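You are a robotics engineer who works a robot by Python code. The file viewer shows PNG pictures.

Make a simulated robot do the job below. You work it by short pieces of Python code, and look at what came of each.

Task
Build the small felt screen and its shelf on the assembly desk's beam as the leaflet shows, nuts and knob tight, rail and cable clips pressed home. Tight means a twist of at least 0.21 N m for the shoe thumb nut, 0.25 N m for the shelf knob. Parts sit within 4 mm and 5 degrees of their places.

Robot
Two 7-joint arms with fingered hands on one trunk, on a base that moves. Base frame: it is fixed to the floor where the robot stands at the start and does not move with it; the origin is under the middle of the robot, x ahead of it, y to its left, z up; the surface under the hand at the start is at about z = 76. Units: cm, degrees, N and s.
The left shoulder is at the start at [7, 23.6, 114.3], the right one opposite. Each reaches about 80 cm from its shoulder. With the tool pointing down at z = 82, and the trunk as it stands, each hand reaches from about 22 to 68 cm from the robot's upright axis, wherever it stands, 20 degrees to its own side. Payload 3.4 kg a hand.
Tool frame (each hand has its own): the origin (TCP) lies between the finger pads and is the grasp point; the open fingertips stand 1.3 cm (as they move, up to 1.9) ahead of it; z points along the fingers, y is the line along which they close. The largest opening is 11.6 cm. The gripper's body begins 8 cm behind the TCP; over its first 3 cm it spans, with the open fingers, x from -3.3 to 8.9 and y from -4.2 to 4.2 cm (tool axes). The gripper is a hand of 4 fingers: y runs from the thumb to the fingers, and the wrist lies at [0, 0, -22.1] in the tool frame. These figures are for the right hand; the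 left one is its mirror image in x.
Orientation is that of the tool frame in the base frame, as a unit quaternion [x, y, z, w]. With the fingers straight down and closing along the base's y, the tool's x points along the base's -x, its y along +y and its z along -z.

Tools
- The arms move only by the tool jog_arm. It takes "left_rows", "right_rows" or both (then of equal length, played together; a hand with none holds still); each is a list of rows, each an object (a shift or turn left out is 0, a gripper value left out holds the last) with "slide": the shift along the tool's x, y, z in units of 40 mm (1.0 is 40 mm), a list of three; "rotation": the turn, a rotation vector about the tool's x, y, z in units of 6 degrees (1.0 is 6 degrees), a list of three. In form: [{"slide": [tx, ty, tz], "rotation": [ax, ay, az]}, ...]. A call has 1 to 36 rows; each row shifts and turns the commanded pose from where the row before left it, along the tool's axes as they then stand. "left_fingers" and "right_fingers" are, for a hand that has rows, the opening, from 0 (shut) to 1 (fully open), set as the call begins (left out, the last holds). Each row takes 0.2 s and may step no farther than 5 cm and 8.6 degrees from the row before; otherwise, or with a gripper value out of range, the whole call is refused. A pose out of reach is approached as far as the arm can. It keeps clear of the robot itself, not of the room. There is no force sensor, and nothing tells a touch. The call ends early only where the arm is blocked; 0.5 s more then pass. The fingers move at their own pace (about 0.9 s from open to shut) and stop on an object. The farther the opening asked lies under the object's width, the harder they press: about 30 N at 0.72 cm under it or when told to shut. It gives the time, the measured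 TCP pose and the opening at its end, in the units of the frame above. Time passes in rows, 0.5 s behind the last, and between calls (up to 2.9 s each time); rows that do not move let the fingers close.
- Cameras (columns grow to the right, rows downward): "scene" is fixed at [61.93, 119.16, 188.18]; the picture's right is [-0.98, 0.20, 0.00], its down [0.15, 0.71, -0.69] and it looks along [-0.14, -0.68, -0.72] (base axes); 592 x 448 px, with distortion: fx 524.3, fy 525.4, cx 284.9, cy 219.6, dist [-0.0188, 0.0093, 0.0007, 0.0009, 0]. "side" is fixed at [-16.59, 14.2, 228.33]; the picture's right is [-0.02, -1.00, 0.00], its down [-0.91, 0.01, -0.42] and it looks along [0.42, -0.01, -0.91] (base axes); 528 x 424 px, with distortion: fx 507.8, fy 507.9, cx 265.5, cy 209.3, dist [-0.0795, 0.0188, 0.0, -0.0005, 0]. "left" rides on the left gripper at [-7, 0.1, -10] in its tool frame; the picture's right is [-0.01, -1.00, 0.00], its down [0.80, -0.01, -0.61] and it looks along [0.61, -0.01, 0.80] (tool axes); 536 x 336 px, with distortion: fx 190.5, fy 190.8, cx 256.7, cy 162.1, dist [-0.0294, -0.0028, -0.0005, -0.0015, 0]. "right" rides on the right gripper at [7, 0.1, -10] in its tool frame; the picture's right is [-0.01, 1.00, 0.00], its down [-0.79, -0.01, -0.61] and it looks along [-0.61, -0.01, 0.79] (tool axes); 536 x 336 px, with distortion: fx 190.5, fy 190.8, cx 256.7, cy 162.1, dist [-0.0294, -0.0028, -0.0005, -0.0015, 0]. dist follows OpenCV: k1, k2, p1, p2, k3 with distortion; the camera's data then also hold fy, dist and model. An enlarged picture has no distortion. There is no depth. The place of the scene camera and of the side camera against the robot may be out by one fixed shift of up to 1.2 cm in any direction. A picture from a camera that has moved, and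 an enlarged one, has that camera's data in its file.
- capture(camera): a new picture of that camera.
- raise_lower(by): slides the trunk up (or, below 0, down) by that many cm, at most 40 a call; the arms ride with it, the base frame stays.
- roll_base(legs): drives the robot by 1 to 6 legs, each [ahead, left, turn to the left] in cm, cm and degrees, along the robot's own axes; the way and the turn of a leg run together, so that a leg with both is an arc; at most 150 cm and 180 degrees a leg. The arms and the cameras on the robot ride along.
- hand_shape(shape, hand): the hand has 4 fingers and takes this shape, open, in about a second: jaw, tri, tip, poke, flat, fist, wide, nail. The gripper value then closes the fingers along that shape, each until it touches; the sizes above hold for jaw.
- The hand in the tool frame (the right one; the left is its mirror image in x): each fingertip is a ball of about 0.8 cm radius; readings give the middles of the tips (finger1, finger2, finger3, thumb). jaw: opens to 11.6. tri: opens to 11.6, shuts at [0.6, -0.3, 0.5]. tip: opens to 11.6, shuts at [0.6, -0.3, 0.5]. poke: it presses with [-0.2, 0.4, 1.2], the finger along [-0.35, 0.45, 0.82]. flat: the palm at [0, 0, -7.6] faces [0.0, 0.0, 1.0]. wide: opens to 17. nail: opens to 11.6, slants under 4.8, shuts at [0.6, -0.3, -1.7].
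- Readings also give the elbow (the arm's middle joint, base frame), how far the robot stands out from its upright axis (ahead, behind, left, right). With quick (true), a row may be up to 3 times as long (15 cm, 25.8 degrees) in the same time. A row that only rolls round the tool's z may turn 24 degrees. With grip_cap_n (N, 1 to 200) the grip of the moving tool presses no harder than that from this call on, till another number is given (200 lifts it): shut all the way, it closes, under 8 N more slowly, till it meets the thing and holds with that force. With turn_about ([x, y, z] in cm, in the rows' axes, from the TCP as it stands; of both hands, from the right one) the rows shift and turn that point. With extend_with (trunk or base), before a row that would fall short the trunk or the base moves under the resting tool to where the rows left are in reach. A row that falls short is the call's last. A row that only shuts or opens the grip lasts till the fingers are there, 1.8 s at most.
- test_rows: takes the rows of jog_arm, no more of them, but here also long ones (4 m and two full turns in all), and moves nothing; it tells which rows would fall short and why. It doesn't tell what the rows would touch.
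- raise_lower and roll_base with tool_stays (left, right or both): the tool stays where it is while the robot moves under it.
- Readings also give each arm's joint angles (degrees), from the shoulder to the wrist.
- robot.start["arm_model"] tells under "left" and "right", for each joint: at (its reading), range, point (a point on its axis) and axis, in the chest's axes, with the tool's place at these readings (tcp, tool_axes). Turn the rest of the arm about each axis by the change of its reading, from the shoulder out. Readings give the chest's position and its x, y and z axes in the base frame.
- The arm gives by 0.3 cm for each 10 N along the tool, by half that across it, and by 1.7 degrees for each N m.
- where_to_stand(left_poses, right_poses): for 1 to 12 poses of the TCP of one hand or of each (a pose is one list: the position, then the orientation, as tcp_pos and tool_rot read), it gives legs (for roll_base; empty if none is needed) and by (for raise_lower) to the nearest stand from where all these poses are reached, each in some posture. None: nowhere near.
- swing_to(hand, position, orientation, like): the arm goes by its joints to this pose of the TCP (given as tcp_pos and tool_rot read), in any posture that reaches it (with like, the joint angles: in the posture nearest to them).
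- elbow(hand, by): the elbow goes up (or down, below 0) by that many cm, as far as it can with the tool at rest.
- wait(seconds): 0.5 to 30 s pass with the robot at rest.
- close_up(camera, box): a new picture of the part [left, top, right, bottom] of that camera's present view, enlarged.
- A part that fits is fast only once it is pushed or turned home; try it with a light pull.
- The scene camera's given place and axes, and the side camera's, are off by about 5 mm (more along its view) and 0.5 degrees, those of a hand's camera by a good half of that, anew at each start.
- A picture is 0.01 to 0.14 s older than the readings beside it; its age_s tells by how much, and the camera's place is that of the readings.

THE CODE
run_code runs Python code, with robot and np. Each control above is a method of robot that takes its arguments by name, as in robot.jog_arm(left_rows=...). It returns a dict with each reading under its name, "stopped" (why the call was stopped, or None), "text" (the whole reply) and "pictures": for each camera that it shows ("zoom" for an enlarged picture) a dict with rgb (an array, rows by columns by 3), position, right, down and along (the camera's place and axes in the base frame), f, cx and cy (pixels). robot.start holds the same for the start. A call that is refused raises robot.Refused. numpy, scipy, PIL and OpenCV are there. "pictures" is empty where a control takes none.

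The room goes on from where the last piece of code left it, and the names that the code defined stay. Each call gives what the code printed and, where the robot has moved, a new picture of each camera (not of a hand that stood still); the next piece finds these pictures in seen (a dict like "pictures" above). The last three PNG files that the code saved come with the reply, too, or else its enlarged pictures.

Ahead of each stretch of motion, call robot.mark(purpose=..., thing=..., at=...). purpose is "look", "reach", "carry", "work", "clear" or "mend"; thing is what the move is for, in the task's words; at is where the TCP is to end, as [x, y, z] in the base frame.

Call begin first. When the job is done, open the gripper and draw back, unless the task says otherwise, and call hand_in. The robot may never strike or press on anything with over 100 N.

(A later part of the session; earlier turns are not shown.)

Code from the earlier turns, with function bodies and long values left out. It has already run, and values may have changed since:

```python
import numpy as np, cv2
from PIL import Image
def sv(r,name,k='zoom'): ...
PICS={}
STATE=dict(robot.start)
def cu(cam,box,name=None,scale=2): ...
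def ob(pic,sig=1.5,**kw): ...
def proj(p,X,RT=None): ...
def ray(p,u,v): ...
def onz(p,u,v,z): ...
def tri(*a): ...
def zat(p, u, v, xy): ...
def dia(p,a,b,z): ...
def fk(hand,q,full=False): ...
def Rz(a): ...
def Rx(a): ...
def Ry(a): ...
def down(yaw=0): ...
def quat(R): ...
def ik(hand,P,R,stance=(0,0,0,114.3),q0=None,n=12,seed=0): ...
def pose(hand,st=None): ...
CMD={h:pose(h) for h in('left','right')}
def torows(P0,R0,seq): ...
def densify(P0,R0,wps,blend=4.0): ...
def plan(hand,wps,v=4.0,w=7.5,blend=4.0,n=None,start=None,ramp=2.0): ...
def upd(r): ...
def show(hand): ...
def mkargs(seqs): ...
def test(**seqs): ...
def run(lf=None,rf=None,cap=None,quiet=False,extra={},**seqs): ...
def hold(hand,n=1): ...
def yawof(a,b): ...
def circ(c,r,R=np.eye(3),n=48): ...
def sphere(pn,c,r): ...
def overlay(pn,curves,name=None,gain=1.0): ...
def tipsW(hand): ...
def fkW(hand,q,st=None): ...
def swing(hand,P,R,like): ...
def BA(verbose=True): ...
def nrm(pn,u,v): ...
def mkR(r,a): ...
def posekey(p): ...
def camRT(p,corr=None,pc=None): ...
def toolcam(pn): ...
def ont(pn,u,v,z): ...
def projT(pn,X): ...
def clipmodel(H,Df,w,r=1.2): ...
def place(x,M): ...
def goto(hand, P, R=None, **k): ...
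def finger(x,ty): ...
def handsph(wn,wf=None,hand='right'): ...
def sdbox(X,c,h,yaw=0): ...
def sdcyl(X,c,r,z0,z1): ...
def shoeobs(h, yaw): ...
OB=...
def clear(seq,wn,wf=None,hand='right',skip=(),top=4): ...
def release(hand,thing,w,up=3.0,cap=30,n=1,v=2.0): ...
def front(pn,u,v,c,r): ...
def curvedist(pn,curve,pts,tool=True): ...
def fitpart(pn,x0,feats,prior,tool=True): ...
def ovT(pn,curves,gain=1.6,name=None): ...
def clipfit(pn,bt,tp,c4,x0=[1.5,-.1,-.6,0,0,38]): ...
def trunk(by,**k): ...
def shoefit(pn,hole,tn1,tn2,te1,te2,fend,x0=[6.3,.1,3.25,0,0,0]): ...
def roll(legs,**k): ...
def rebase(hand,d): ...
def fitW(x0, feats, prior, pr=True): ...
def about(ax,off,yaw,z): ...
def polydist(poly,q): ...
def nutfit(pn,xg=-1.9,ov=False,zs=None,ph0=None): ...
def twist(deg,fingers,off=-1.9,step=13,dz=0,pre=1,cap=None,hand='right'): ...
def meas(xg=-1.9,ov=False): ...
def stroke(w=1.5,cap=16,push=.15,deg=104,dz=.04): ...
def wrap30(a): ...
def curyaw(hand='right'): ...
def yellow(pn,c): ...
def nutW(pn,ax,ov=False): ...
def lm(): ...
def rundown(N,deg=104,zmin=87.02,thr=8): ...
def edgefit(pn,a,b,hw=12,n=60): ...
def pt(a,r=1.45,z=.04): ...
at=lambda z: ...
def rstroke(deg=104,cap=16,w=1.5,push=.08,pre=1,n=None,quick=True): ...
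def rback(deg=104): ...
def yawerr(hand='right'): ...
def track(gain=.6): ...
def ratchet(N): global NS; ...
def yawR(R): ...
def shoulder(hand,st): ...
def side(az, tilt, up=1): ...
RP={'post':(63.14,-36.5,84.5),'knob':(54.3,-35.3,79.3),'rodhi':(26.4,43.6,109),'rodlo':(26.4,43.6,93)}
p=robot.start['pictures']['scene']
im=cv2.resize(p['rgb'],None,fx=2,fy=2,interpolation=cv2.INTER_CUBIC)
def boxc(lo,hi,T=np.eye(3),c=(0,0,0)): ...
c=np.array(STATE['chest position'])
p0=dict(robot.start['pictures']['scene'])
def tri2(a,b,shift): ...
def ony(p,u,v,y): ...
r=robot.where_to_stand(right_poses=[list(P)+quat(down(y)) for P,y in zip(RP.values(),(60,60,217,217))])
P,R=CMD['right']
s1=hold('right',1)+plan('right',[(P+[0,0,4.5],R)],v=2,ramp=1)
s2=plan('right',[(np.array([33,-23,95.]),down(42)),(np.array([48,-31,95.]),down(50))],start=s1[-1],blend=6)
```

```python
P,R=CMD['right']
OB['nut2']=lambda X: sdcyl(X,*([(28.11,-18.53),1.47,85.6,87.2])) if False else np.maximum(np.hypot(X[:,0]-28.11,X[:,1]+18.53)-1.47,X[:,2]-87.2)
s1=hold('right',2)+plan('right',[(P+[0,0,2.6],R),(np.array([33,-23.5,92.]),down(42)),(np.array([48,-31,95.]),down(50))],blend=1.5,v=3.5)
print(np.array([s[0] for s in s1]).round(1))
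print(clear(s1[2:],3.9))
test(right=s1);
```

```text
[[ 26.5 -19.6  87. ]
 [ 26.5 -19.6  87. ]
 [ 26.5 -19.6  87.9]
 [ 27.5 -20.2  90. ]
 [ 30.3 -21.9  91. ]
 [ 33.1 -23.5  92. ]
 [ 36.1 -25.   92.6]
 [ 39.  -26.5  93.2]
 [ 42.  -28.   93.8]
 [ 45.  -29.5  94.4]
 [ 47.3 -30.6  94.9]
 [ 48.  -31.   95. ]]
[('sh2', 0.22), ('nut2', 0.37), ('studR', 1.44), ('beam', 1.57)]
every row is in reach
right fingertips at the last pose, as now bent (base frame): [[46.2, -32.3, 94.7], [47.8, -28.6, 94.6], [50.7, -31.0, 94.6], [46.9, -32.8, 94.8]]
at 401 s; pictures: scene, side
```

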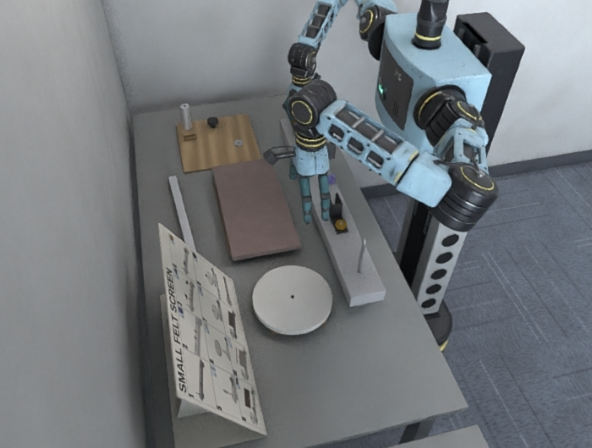

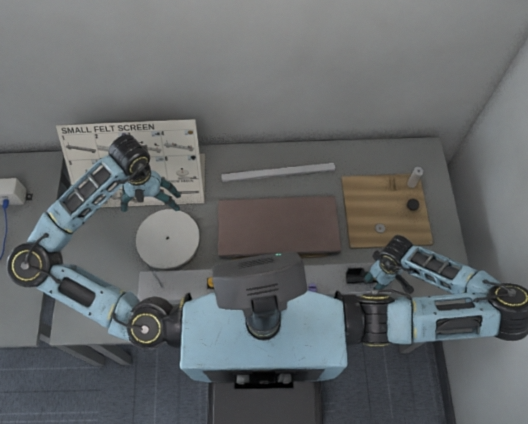

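```python
P,R=CMD['right']
a=hold('right',1)+[(P+[0,0,.8],R),(P+[0,0,2.4],R)]
b=plan('right',[(np.array([33,-23.5,92.]),down(42)),(np.array([48,-31,95.]),down(50))],start=a[-1],v=4,ramp=1.5)
robot.mark(purpose='clear',thing='shoe thumb nut',at=[48,-31,95])
r=run(right=a+b,rf=3.6/11.6,cap=30)
cu('right',[150,60,390,240],'r106'); cu('scene',[270,105,330,165],'c106')
```

```text
right t 404.7 P [ 47.72 -30.97  95.05] err [-0.28  0.03  0.05] rot err(base) [ 0.27  0.51 -0.05] w 3.52 stopped None
   q [46.1, 66.7, -39.7, 85.6, -106.5, 97.6, 50.5] elbow [17.55, -33.85, 114.15] chest [0.27, 14.03, 121.3]
   tips [[1.89, 2.56, 0.45], [-1.89, 2.65, 0.52], [-1.86, -2.73, 0.53], [1.93, -2.64, 0.44]]
at 405 s; pictures: scene, right, side, r106.png, c106.png
```

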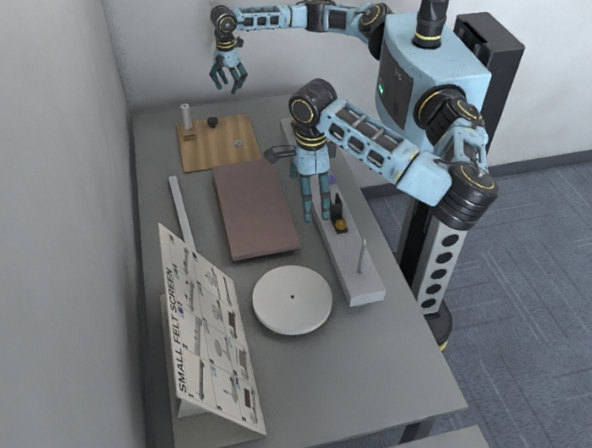

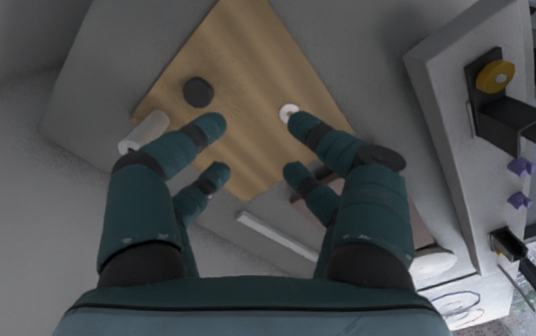

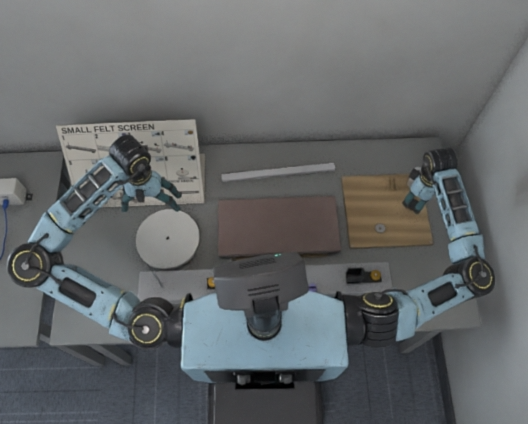

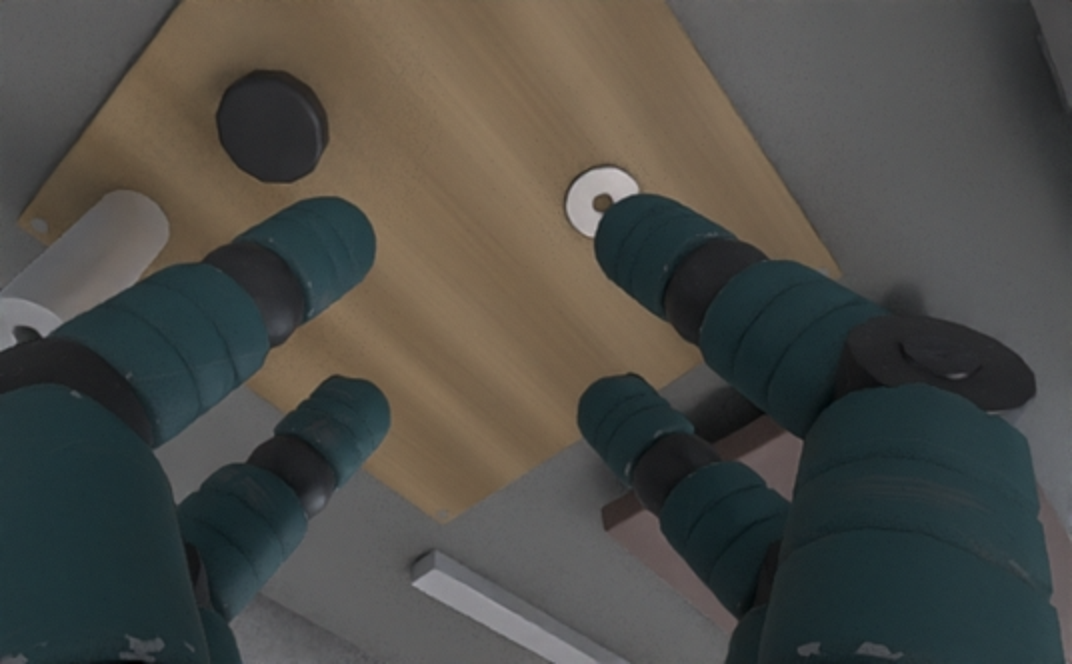

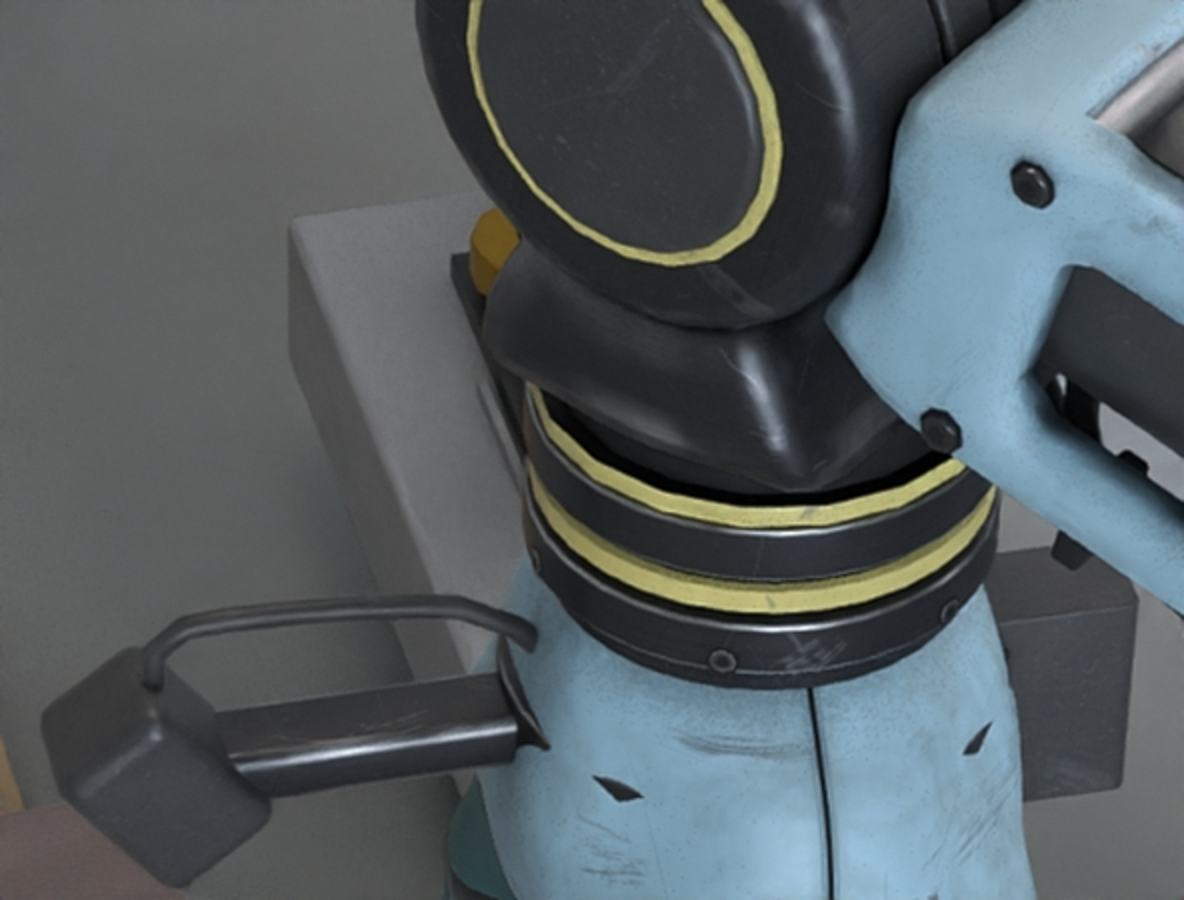

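```python
robot.mark(purpose='reach',thing='shelf post',at=[63.1,-36.5,85.0])
r=roll([[3.75,-3.66,38]],tool_stays='right')
print(STATE['chest axes'],STATE['stands out'])
```

```text
base [ 0.37 14.31 -0.  ] -> [ 4.74 11.87 37.5 ] None
left t 410.7 P [ 19.2   58.41 112.91] err [ 0.04  0.08 -0.03] rot err(base) [-0.04  0.11 -0.05] w 11.61 stopped None
   q [116.7, 68.9, -94.5, 115.3, -72.3, 104.2, -41.7] elbow [-9.91, 61.19, 126.81] chest [4.75, 11.96, 121.41]
   tips [[-1.88, 6.59, 0.55], [1.87, 6.6, 0.47], [1.92, -6.6, 0.44], [-1.81, -6.57, 0.54]]
right t 410.7 P [ 47.33 -31.42  95.16] err [-0.67 -0.42  0.16] rot err(base) [-0.3   0.37 -0.31] w 3.52 stopped None
   q [43.0, 144.7, -94.2, 112.6, -60.9, 48.5, 33.1] elbow [24.42, -25.7, 136.02] chest [4.75, 11.96, 121.41]
   tips [[1.89, 2.56, 0.45], [-1.89, 2.65, 0.52], [-1.86, -2.73, 0.53], [1.93, -2.64, 0.44]]
[[0.7938, 0.6082, -0.0006], [-0.6082, 0.7938, 0.0006], [0.0009, -0.0001, 1.0]] [49.4, 26.3, 54.6, 66.9]
at 411 s; pictures: scene, right, left, side
```

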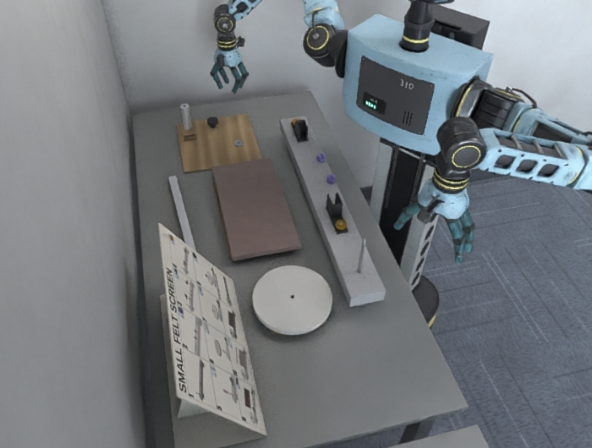

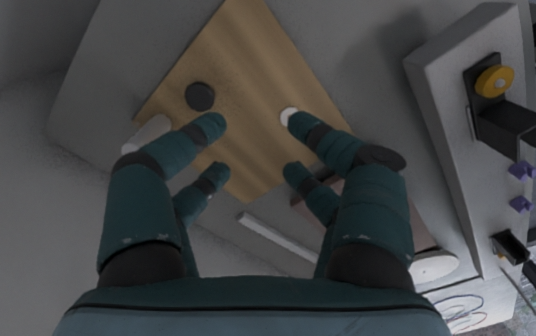

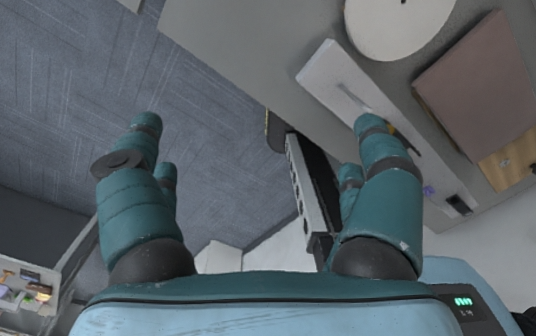

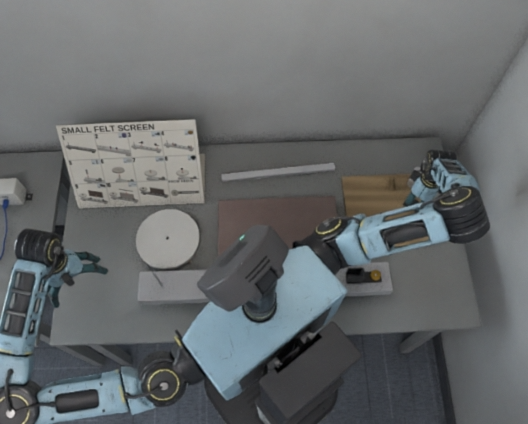

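```python
CMD['right']=pose('right'); CMD['left']=pose('left')
cu('side',[62,150,140,212],'lf_b'); cu('side',[130,146,208,208],'lf_c')
cu('scene',[320,225,400,310],'c107')
```

```text
at 411 s; pictures: lf_b.png, lf_c.png, c107.png
```

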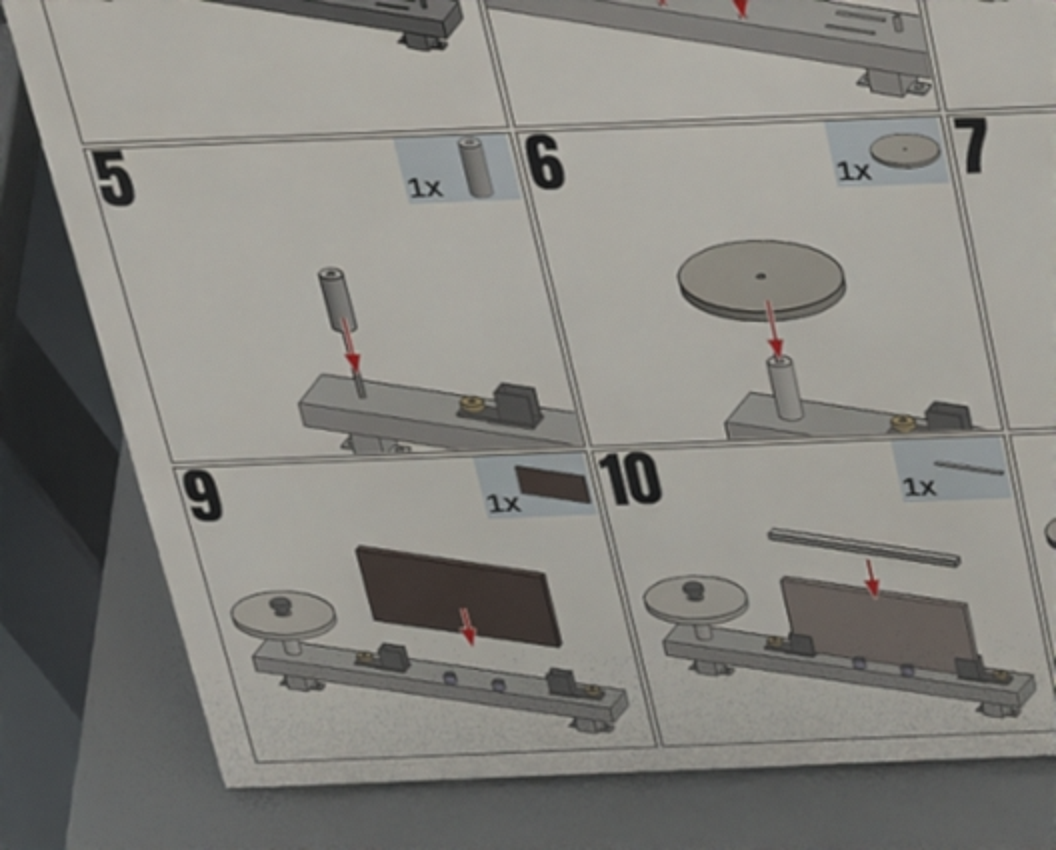

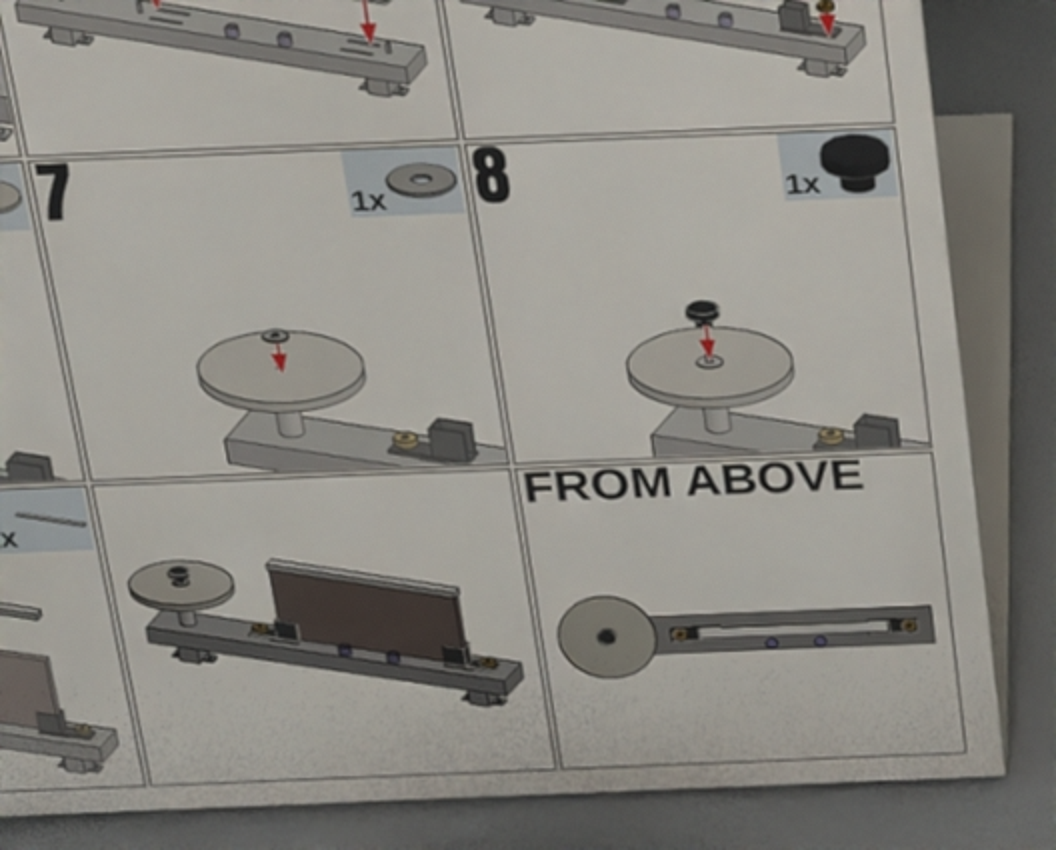

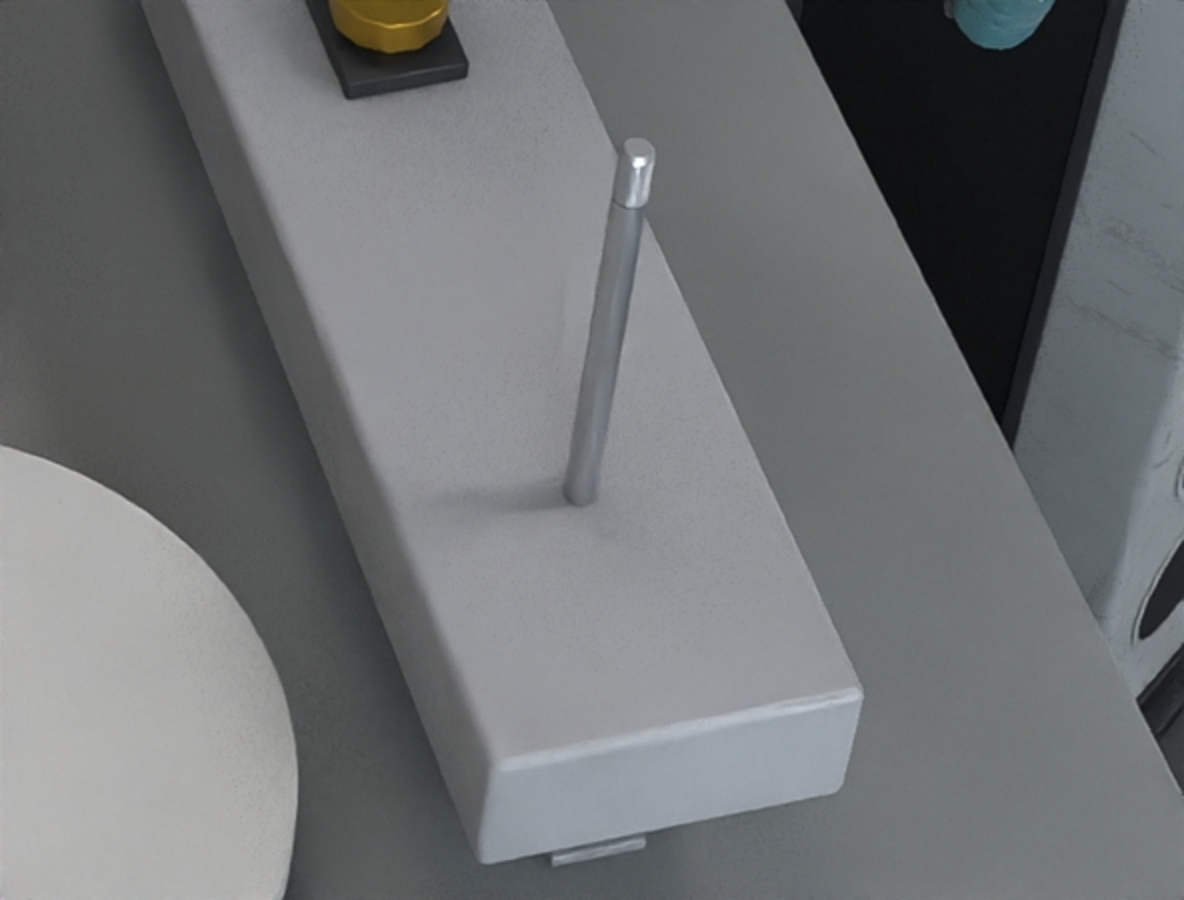

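```python
Pp=np.array([63.14,-36.48,84.9]); yp=60
s=plan('right',[(Pp+[0,0,6],down(yp))])
s2=plan('right',[(Pp,down(yp))],start=s[-1])
s3=plan('right',[(Pp+[0,0,12],down(yp)),(np.array([64,5,106.]),down(140)),(np.array([45,38,109.]),down(190)),(np.array([26.4,43.6,108.]),down(215))],start=s2[-1],v=5,w=8,blend=10)
print(len(s),len(s2),len(s3))
def ltest(hand,wps):
    r=robot.test_rows(**{hand+'_rows':torows(*CMD[hand],wps)}); print(r['text']); return r
ltest('right',[s[-1],s2[-1]]+s3+[(np.array([26.4,43.6,93.]),down(215))]);
```

```text
7 4 26
every row is in reach
right fingertips at the last pose, as now bent (base frame): [[29.5, 42.6, 92.3], [26.4, 40.4, 92.3], [23.4, 44.7, 92.3], [26.5, 46.8, 92.3]]
at 411 s; pictures: scene, side
```

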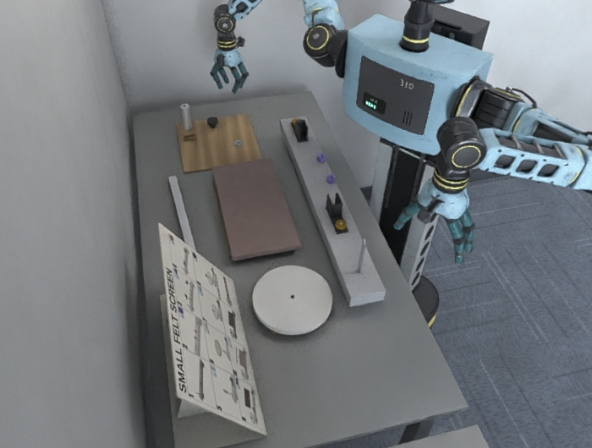

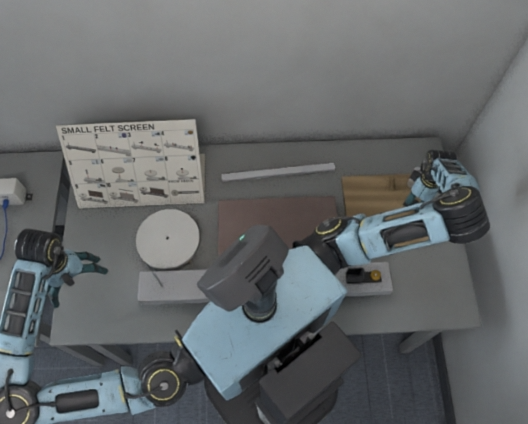

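```python
s=plan('right',[(Pp+[-3,1,7],down(yp-1)),(Pp+[0,0,3.2],down(yp))],blend=3)
r=run(right=s,rf=4.4/11.6)
cu('right',[190,90,330,230],'r108'); cu('scene',[160,70,230,140],'c108')
overlay('r108',[circ((63.14,-36.48,85.83),1.5),circ((63.14,-36.48,85.83),.475),circ((63.14,-36.48,76.9),1.5)],gain=1.4)
```

```text
right t 412.9 P [ 63.44 -36.5   88.03] err [ 0.3  -0.02 -0.07] rot err(base) [-0.1  -0.06  0.  ] w 4.31 stopped None
   q [46.8, 105.0, -93.7, 61.1, -54.1, 57.6, 12.5] elbow [38.21, -26.6, 124.66] chest [4.87, 11.73, 122.34]
   tips [[1.94, 2.96, 0.49], [-1.9, 3.05, 0.58], [-1.87, -3.0, 0.52], [1.96, -3.04, 0.52]]
at 413 s; pictures: scene, right, side, r108.png, c108.png, ov_r108.png
```

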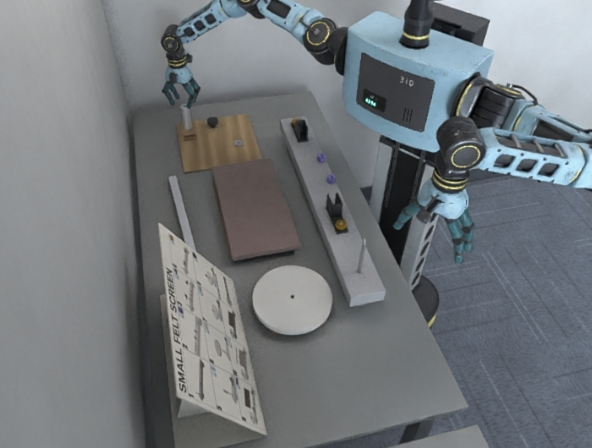

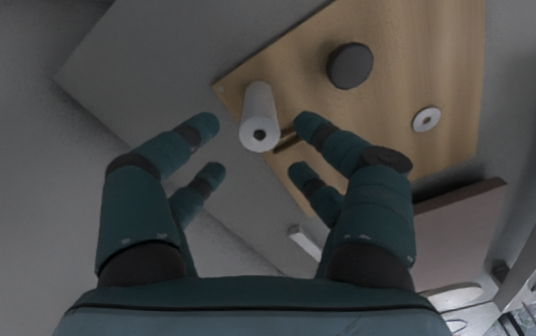

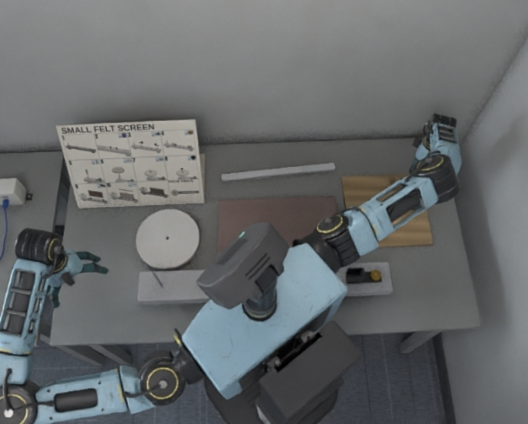

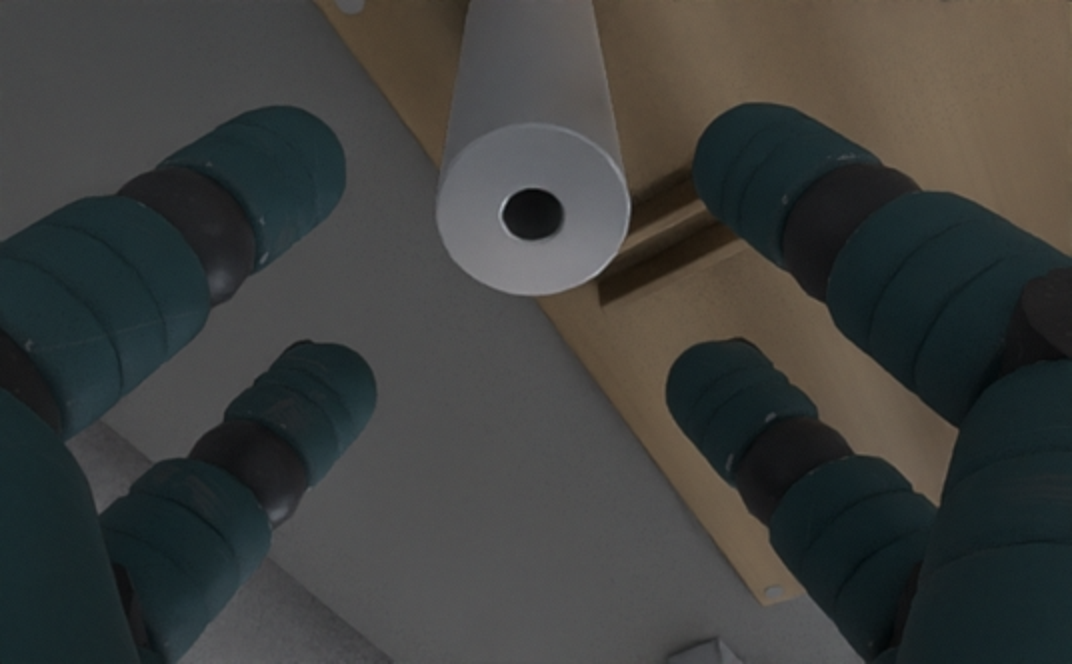

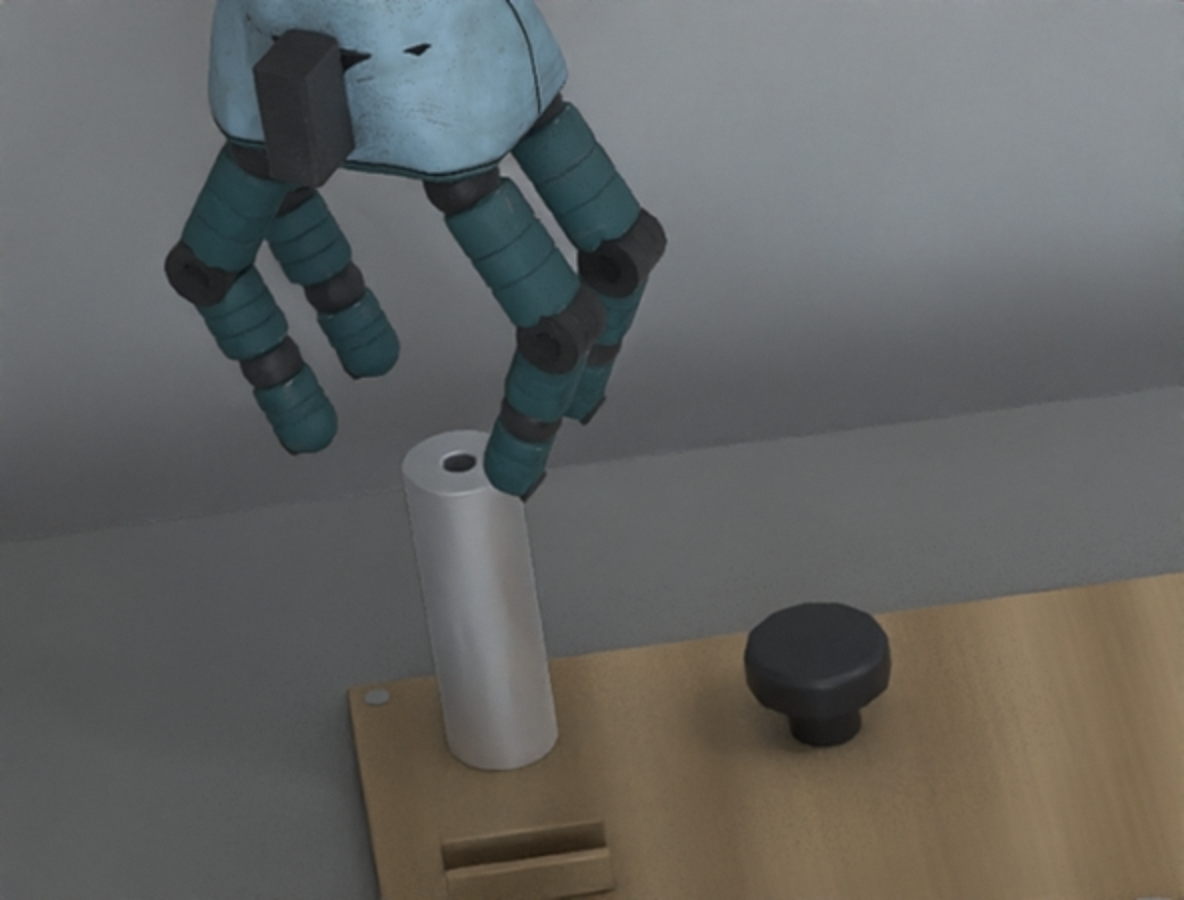

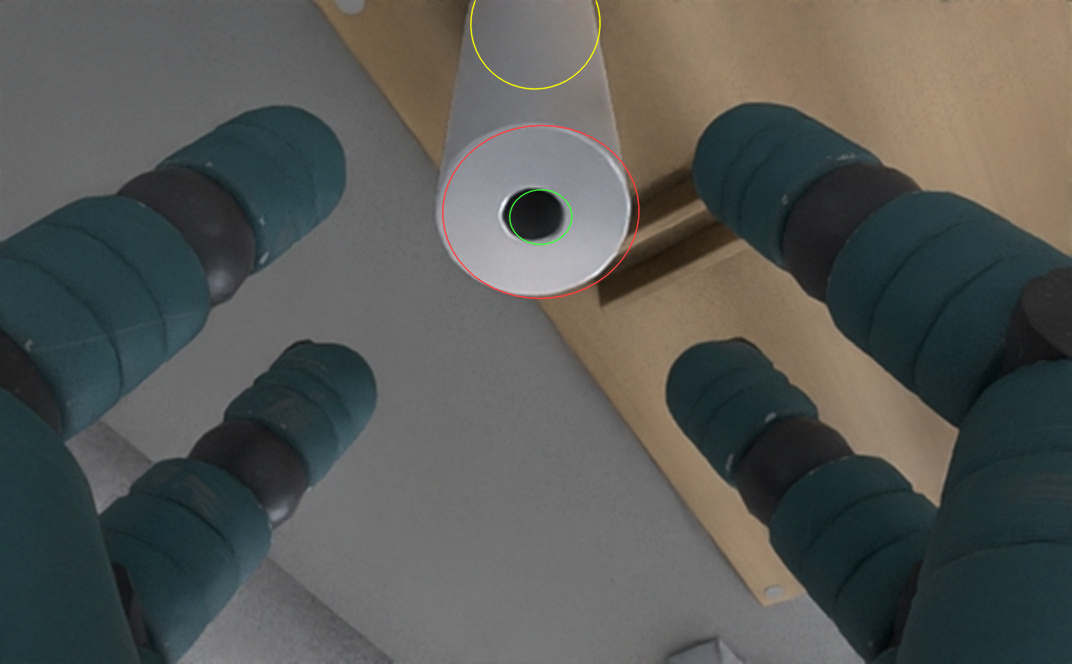

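```python
cu('right',[310,25,460,145],'r108b'); cu('right',[400,160,536,320],'r108c')
t=ont('r108',533,213,2.2); print(t, 2*np.linalg.norm(ont('r108',437,212,2.2)-ont('r108',630,212,2.2))/2)
P,R=CMD['right']; Pg=P+R@[t[0],t[1],0]; Pg[2]=84.9
s=plan('right',[(Pg+[0,0,2.2],R),(Pg,R)],v=1.6,ramp=1,blend=.6)
r=run(right=s)
r=run(right=hold('right',2),rf=0.2/11.6,cap=14)
cu('right',[190,60,330,230],'r109')
```

```text
[0.2  0.16 2.2 ] 2.943574561710559
right t 414.2 P [ 63.13 -36.56  84.94] err [0.23 0.01 0.04] rot err(base) [-0.04 -0.16  0.  ] w 4.31 stopped None
   q [46.8, 99.2, -100.9, 56.0, -47.5, 52.7, 8.7] elbow [40.4, -25.62, 123.8] chest [4.88, 11.71, 123.2]
   tips [[1.94, 2.96, 0.49], [-1.9, 3.05, 0.58], [-1.87, -3.0, 0.52], [1.96, -3.04, 0.52]]
right t 416.5 P [ 63.11 -36.56  84.83] err [ 0.21  0.01 -0.07] rot err(base) [-0.04 -0.16  0.  ] w 0.33 stopped None
   q [46.8, 99.2, -101.0, 56.1, -47.5, 52.6, 8.7] elbow [40.4, -25.62, 123.8] chest [4.91, 11.7, 123.2]
   tips [[1.96, 0.12, 0.13], [-1.87, 0.47, 0.14], [-1.9, -0.62, 0.33], [2.03, -0.42, 0.17]]
at 417 s; pictures: scene, right, side, r108b.png, r108c.png, r109.png
```

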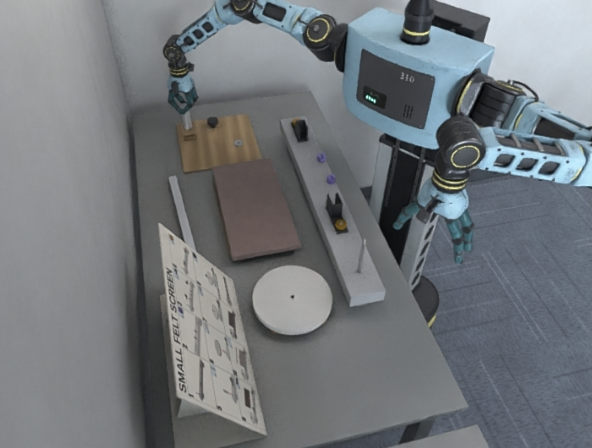

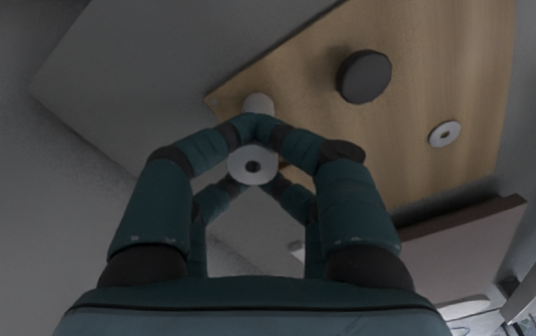

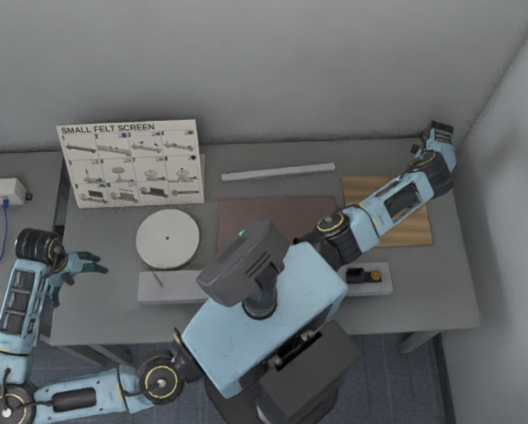

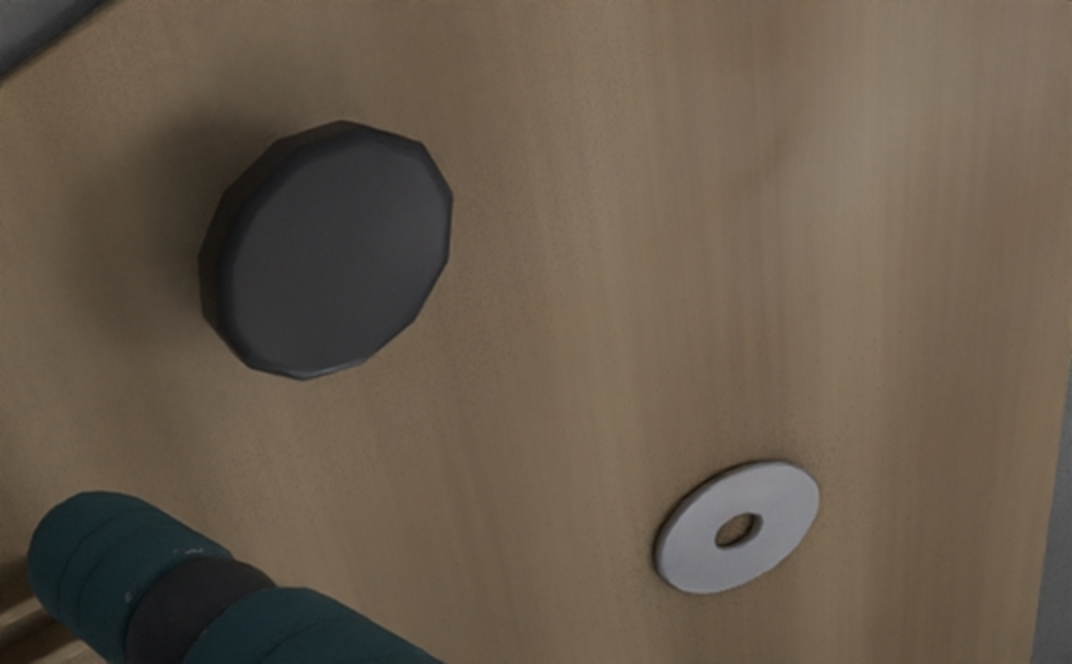

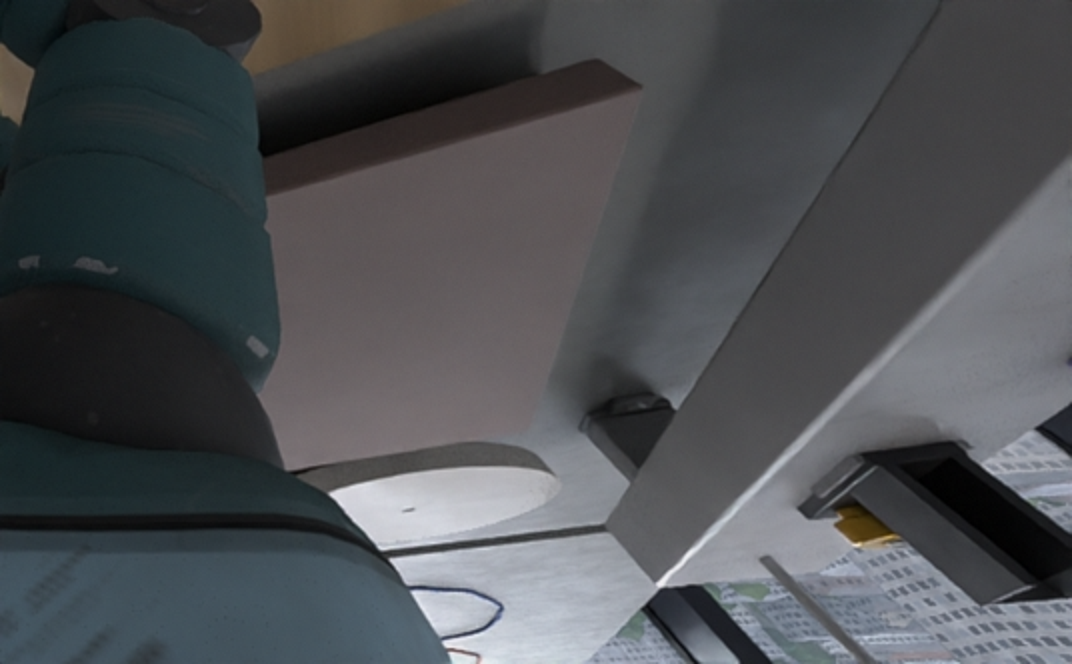

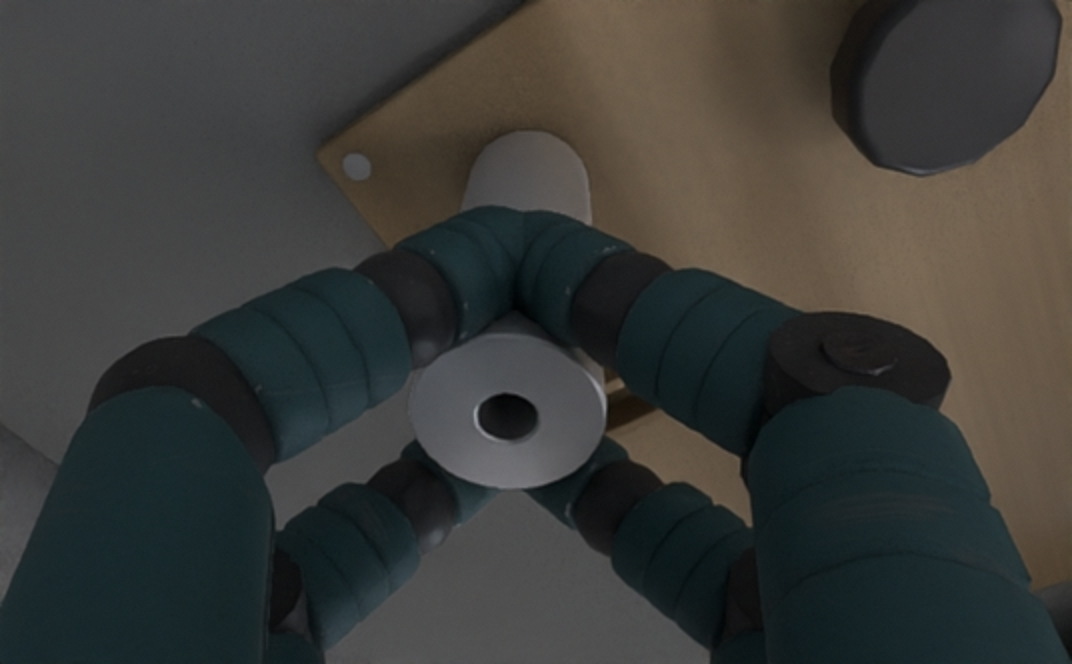

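```python
print(ont('r109',506,416,-0.93), ont('r109',527,131,8.0), ont('r109',410,408,-.93), ont('r109',606,412,-.93))
cu('scene',[160,80,220,140],'c109')
ovT('r109',[circ((0,0,-.93),1.5),circ((0,0,-.93),.475),circ((0,0,8.0),1.5)],gain=1.4)
```

```text
[-0.2  -0.29 -0.93] [1.36 0.06 8.  ] [-0.03 -1.77 -0.93] [-0.13  1.26 -0.93]
at 417 s; pictures: c109.png, ov_r109.png
```

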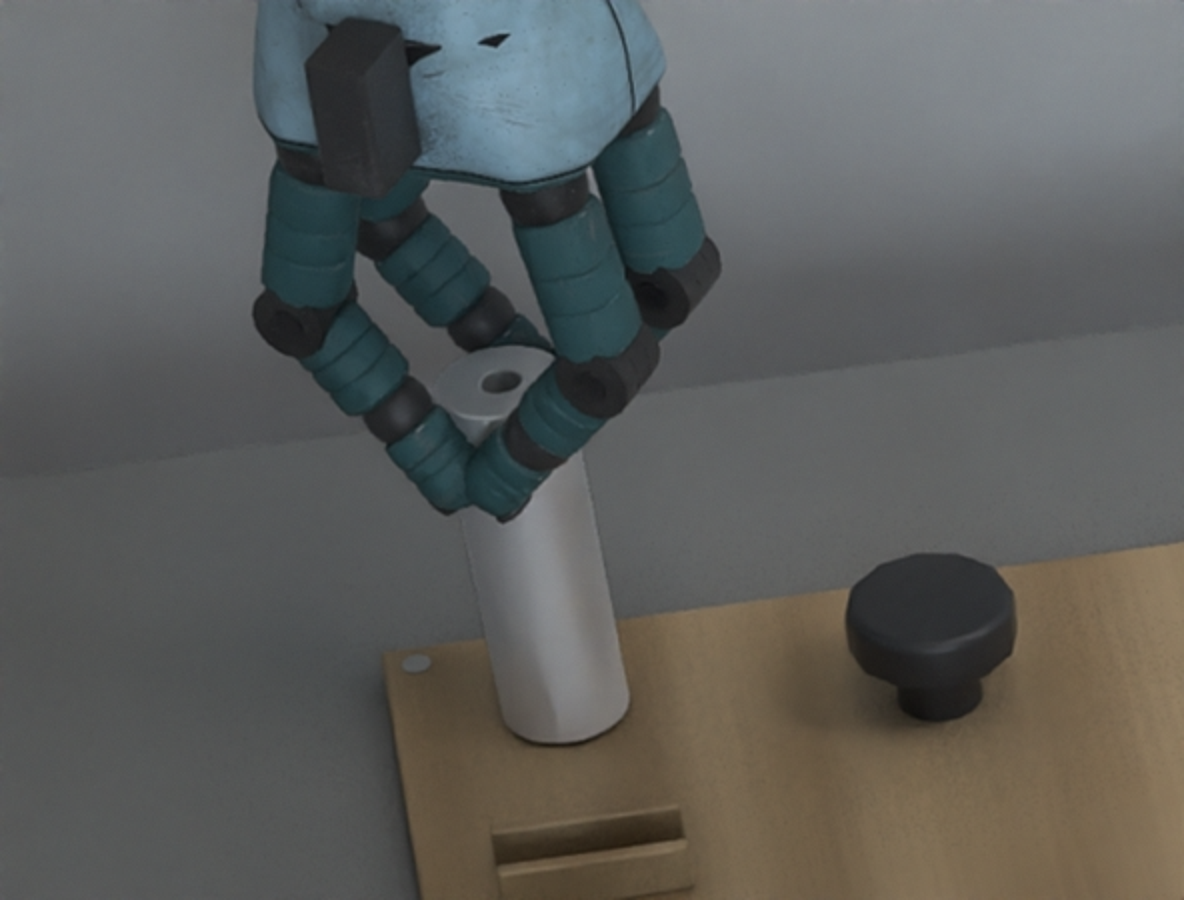

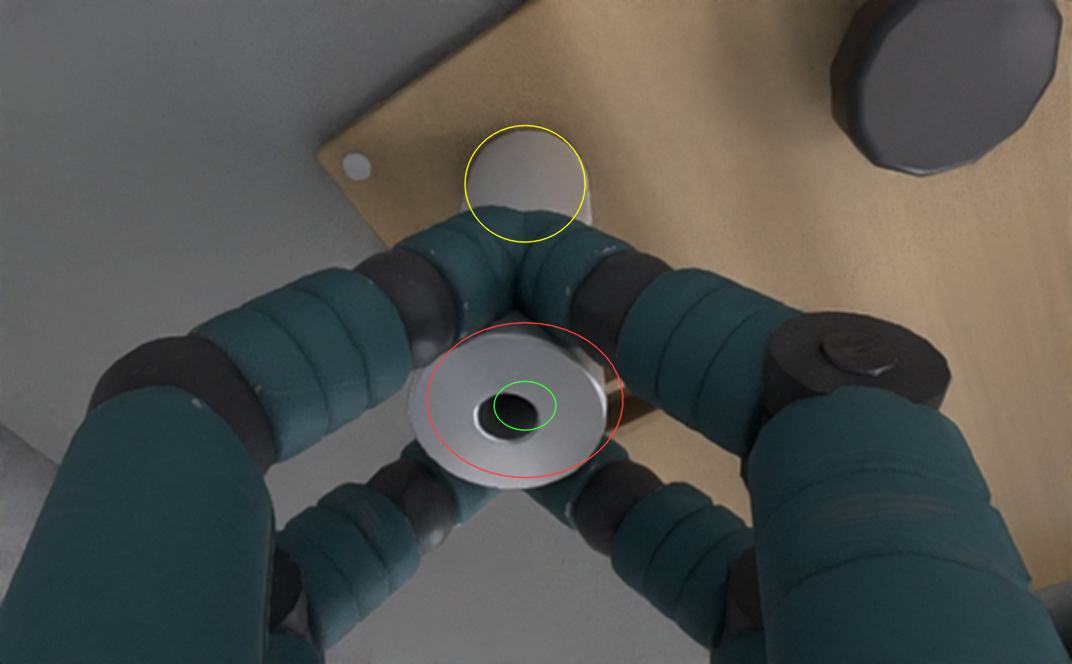

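```python
robot.mark(purpose='carry',thing='shelf post',at=[26.4,43.6,93.0])
P,R=CMD['right']
r=run(right=plan('right',[(P+[0,0,6],R)],v=2,ramp=1.5))
cu('right',[190,60,330,230],'r110'); cu('scene',[155,65,225,135],'c110')
ovT('r110',[circ((0,0,-.93),1.5),circ((0,0,-.93),.475),circ((0,0,8.0),1.5)],gain=1.4)
```

```text
right t 419.0 P [ 62.94 -36.64  90.76] err [ 0.04 -0.07 -0.14] rot err(base) [-0.1  -0.06  0.  ] w 0.05 stopped None
   q [45.6, 108.2, -90.9, 64.1, -55.2, 59.0, 13.4] elbow [37.73, -26.55, 127.04] chest [4.9, 11.68, 123.2]
   tips [[1.86, 0.19, 0.31], [-1.79, 0.08, 0.27], [-1.88, -0.59, 0.26], [2.03, -0.42, 0.17]]
at 419 s; pictures: scene, right, side, r110.png, c110.png, ov_r110.png
```

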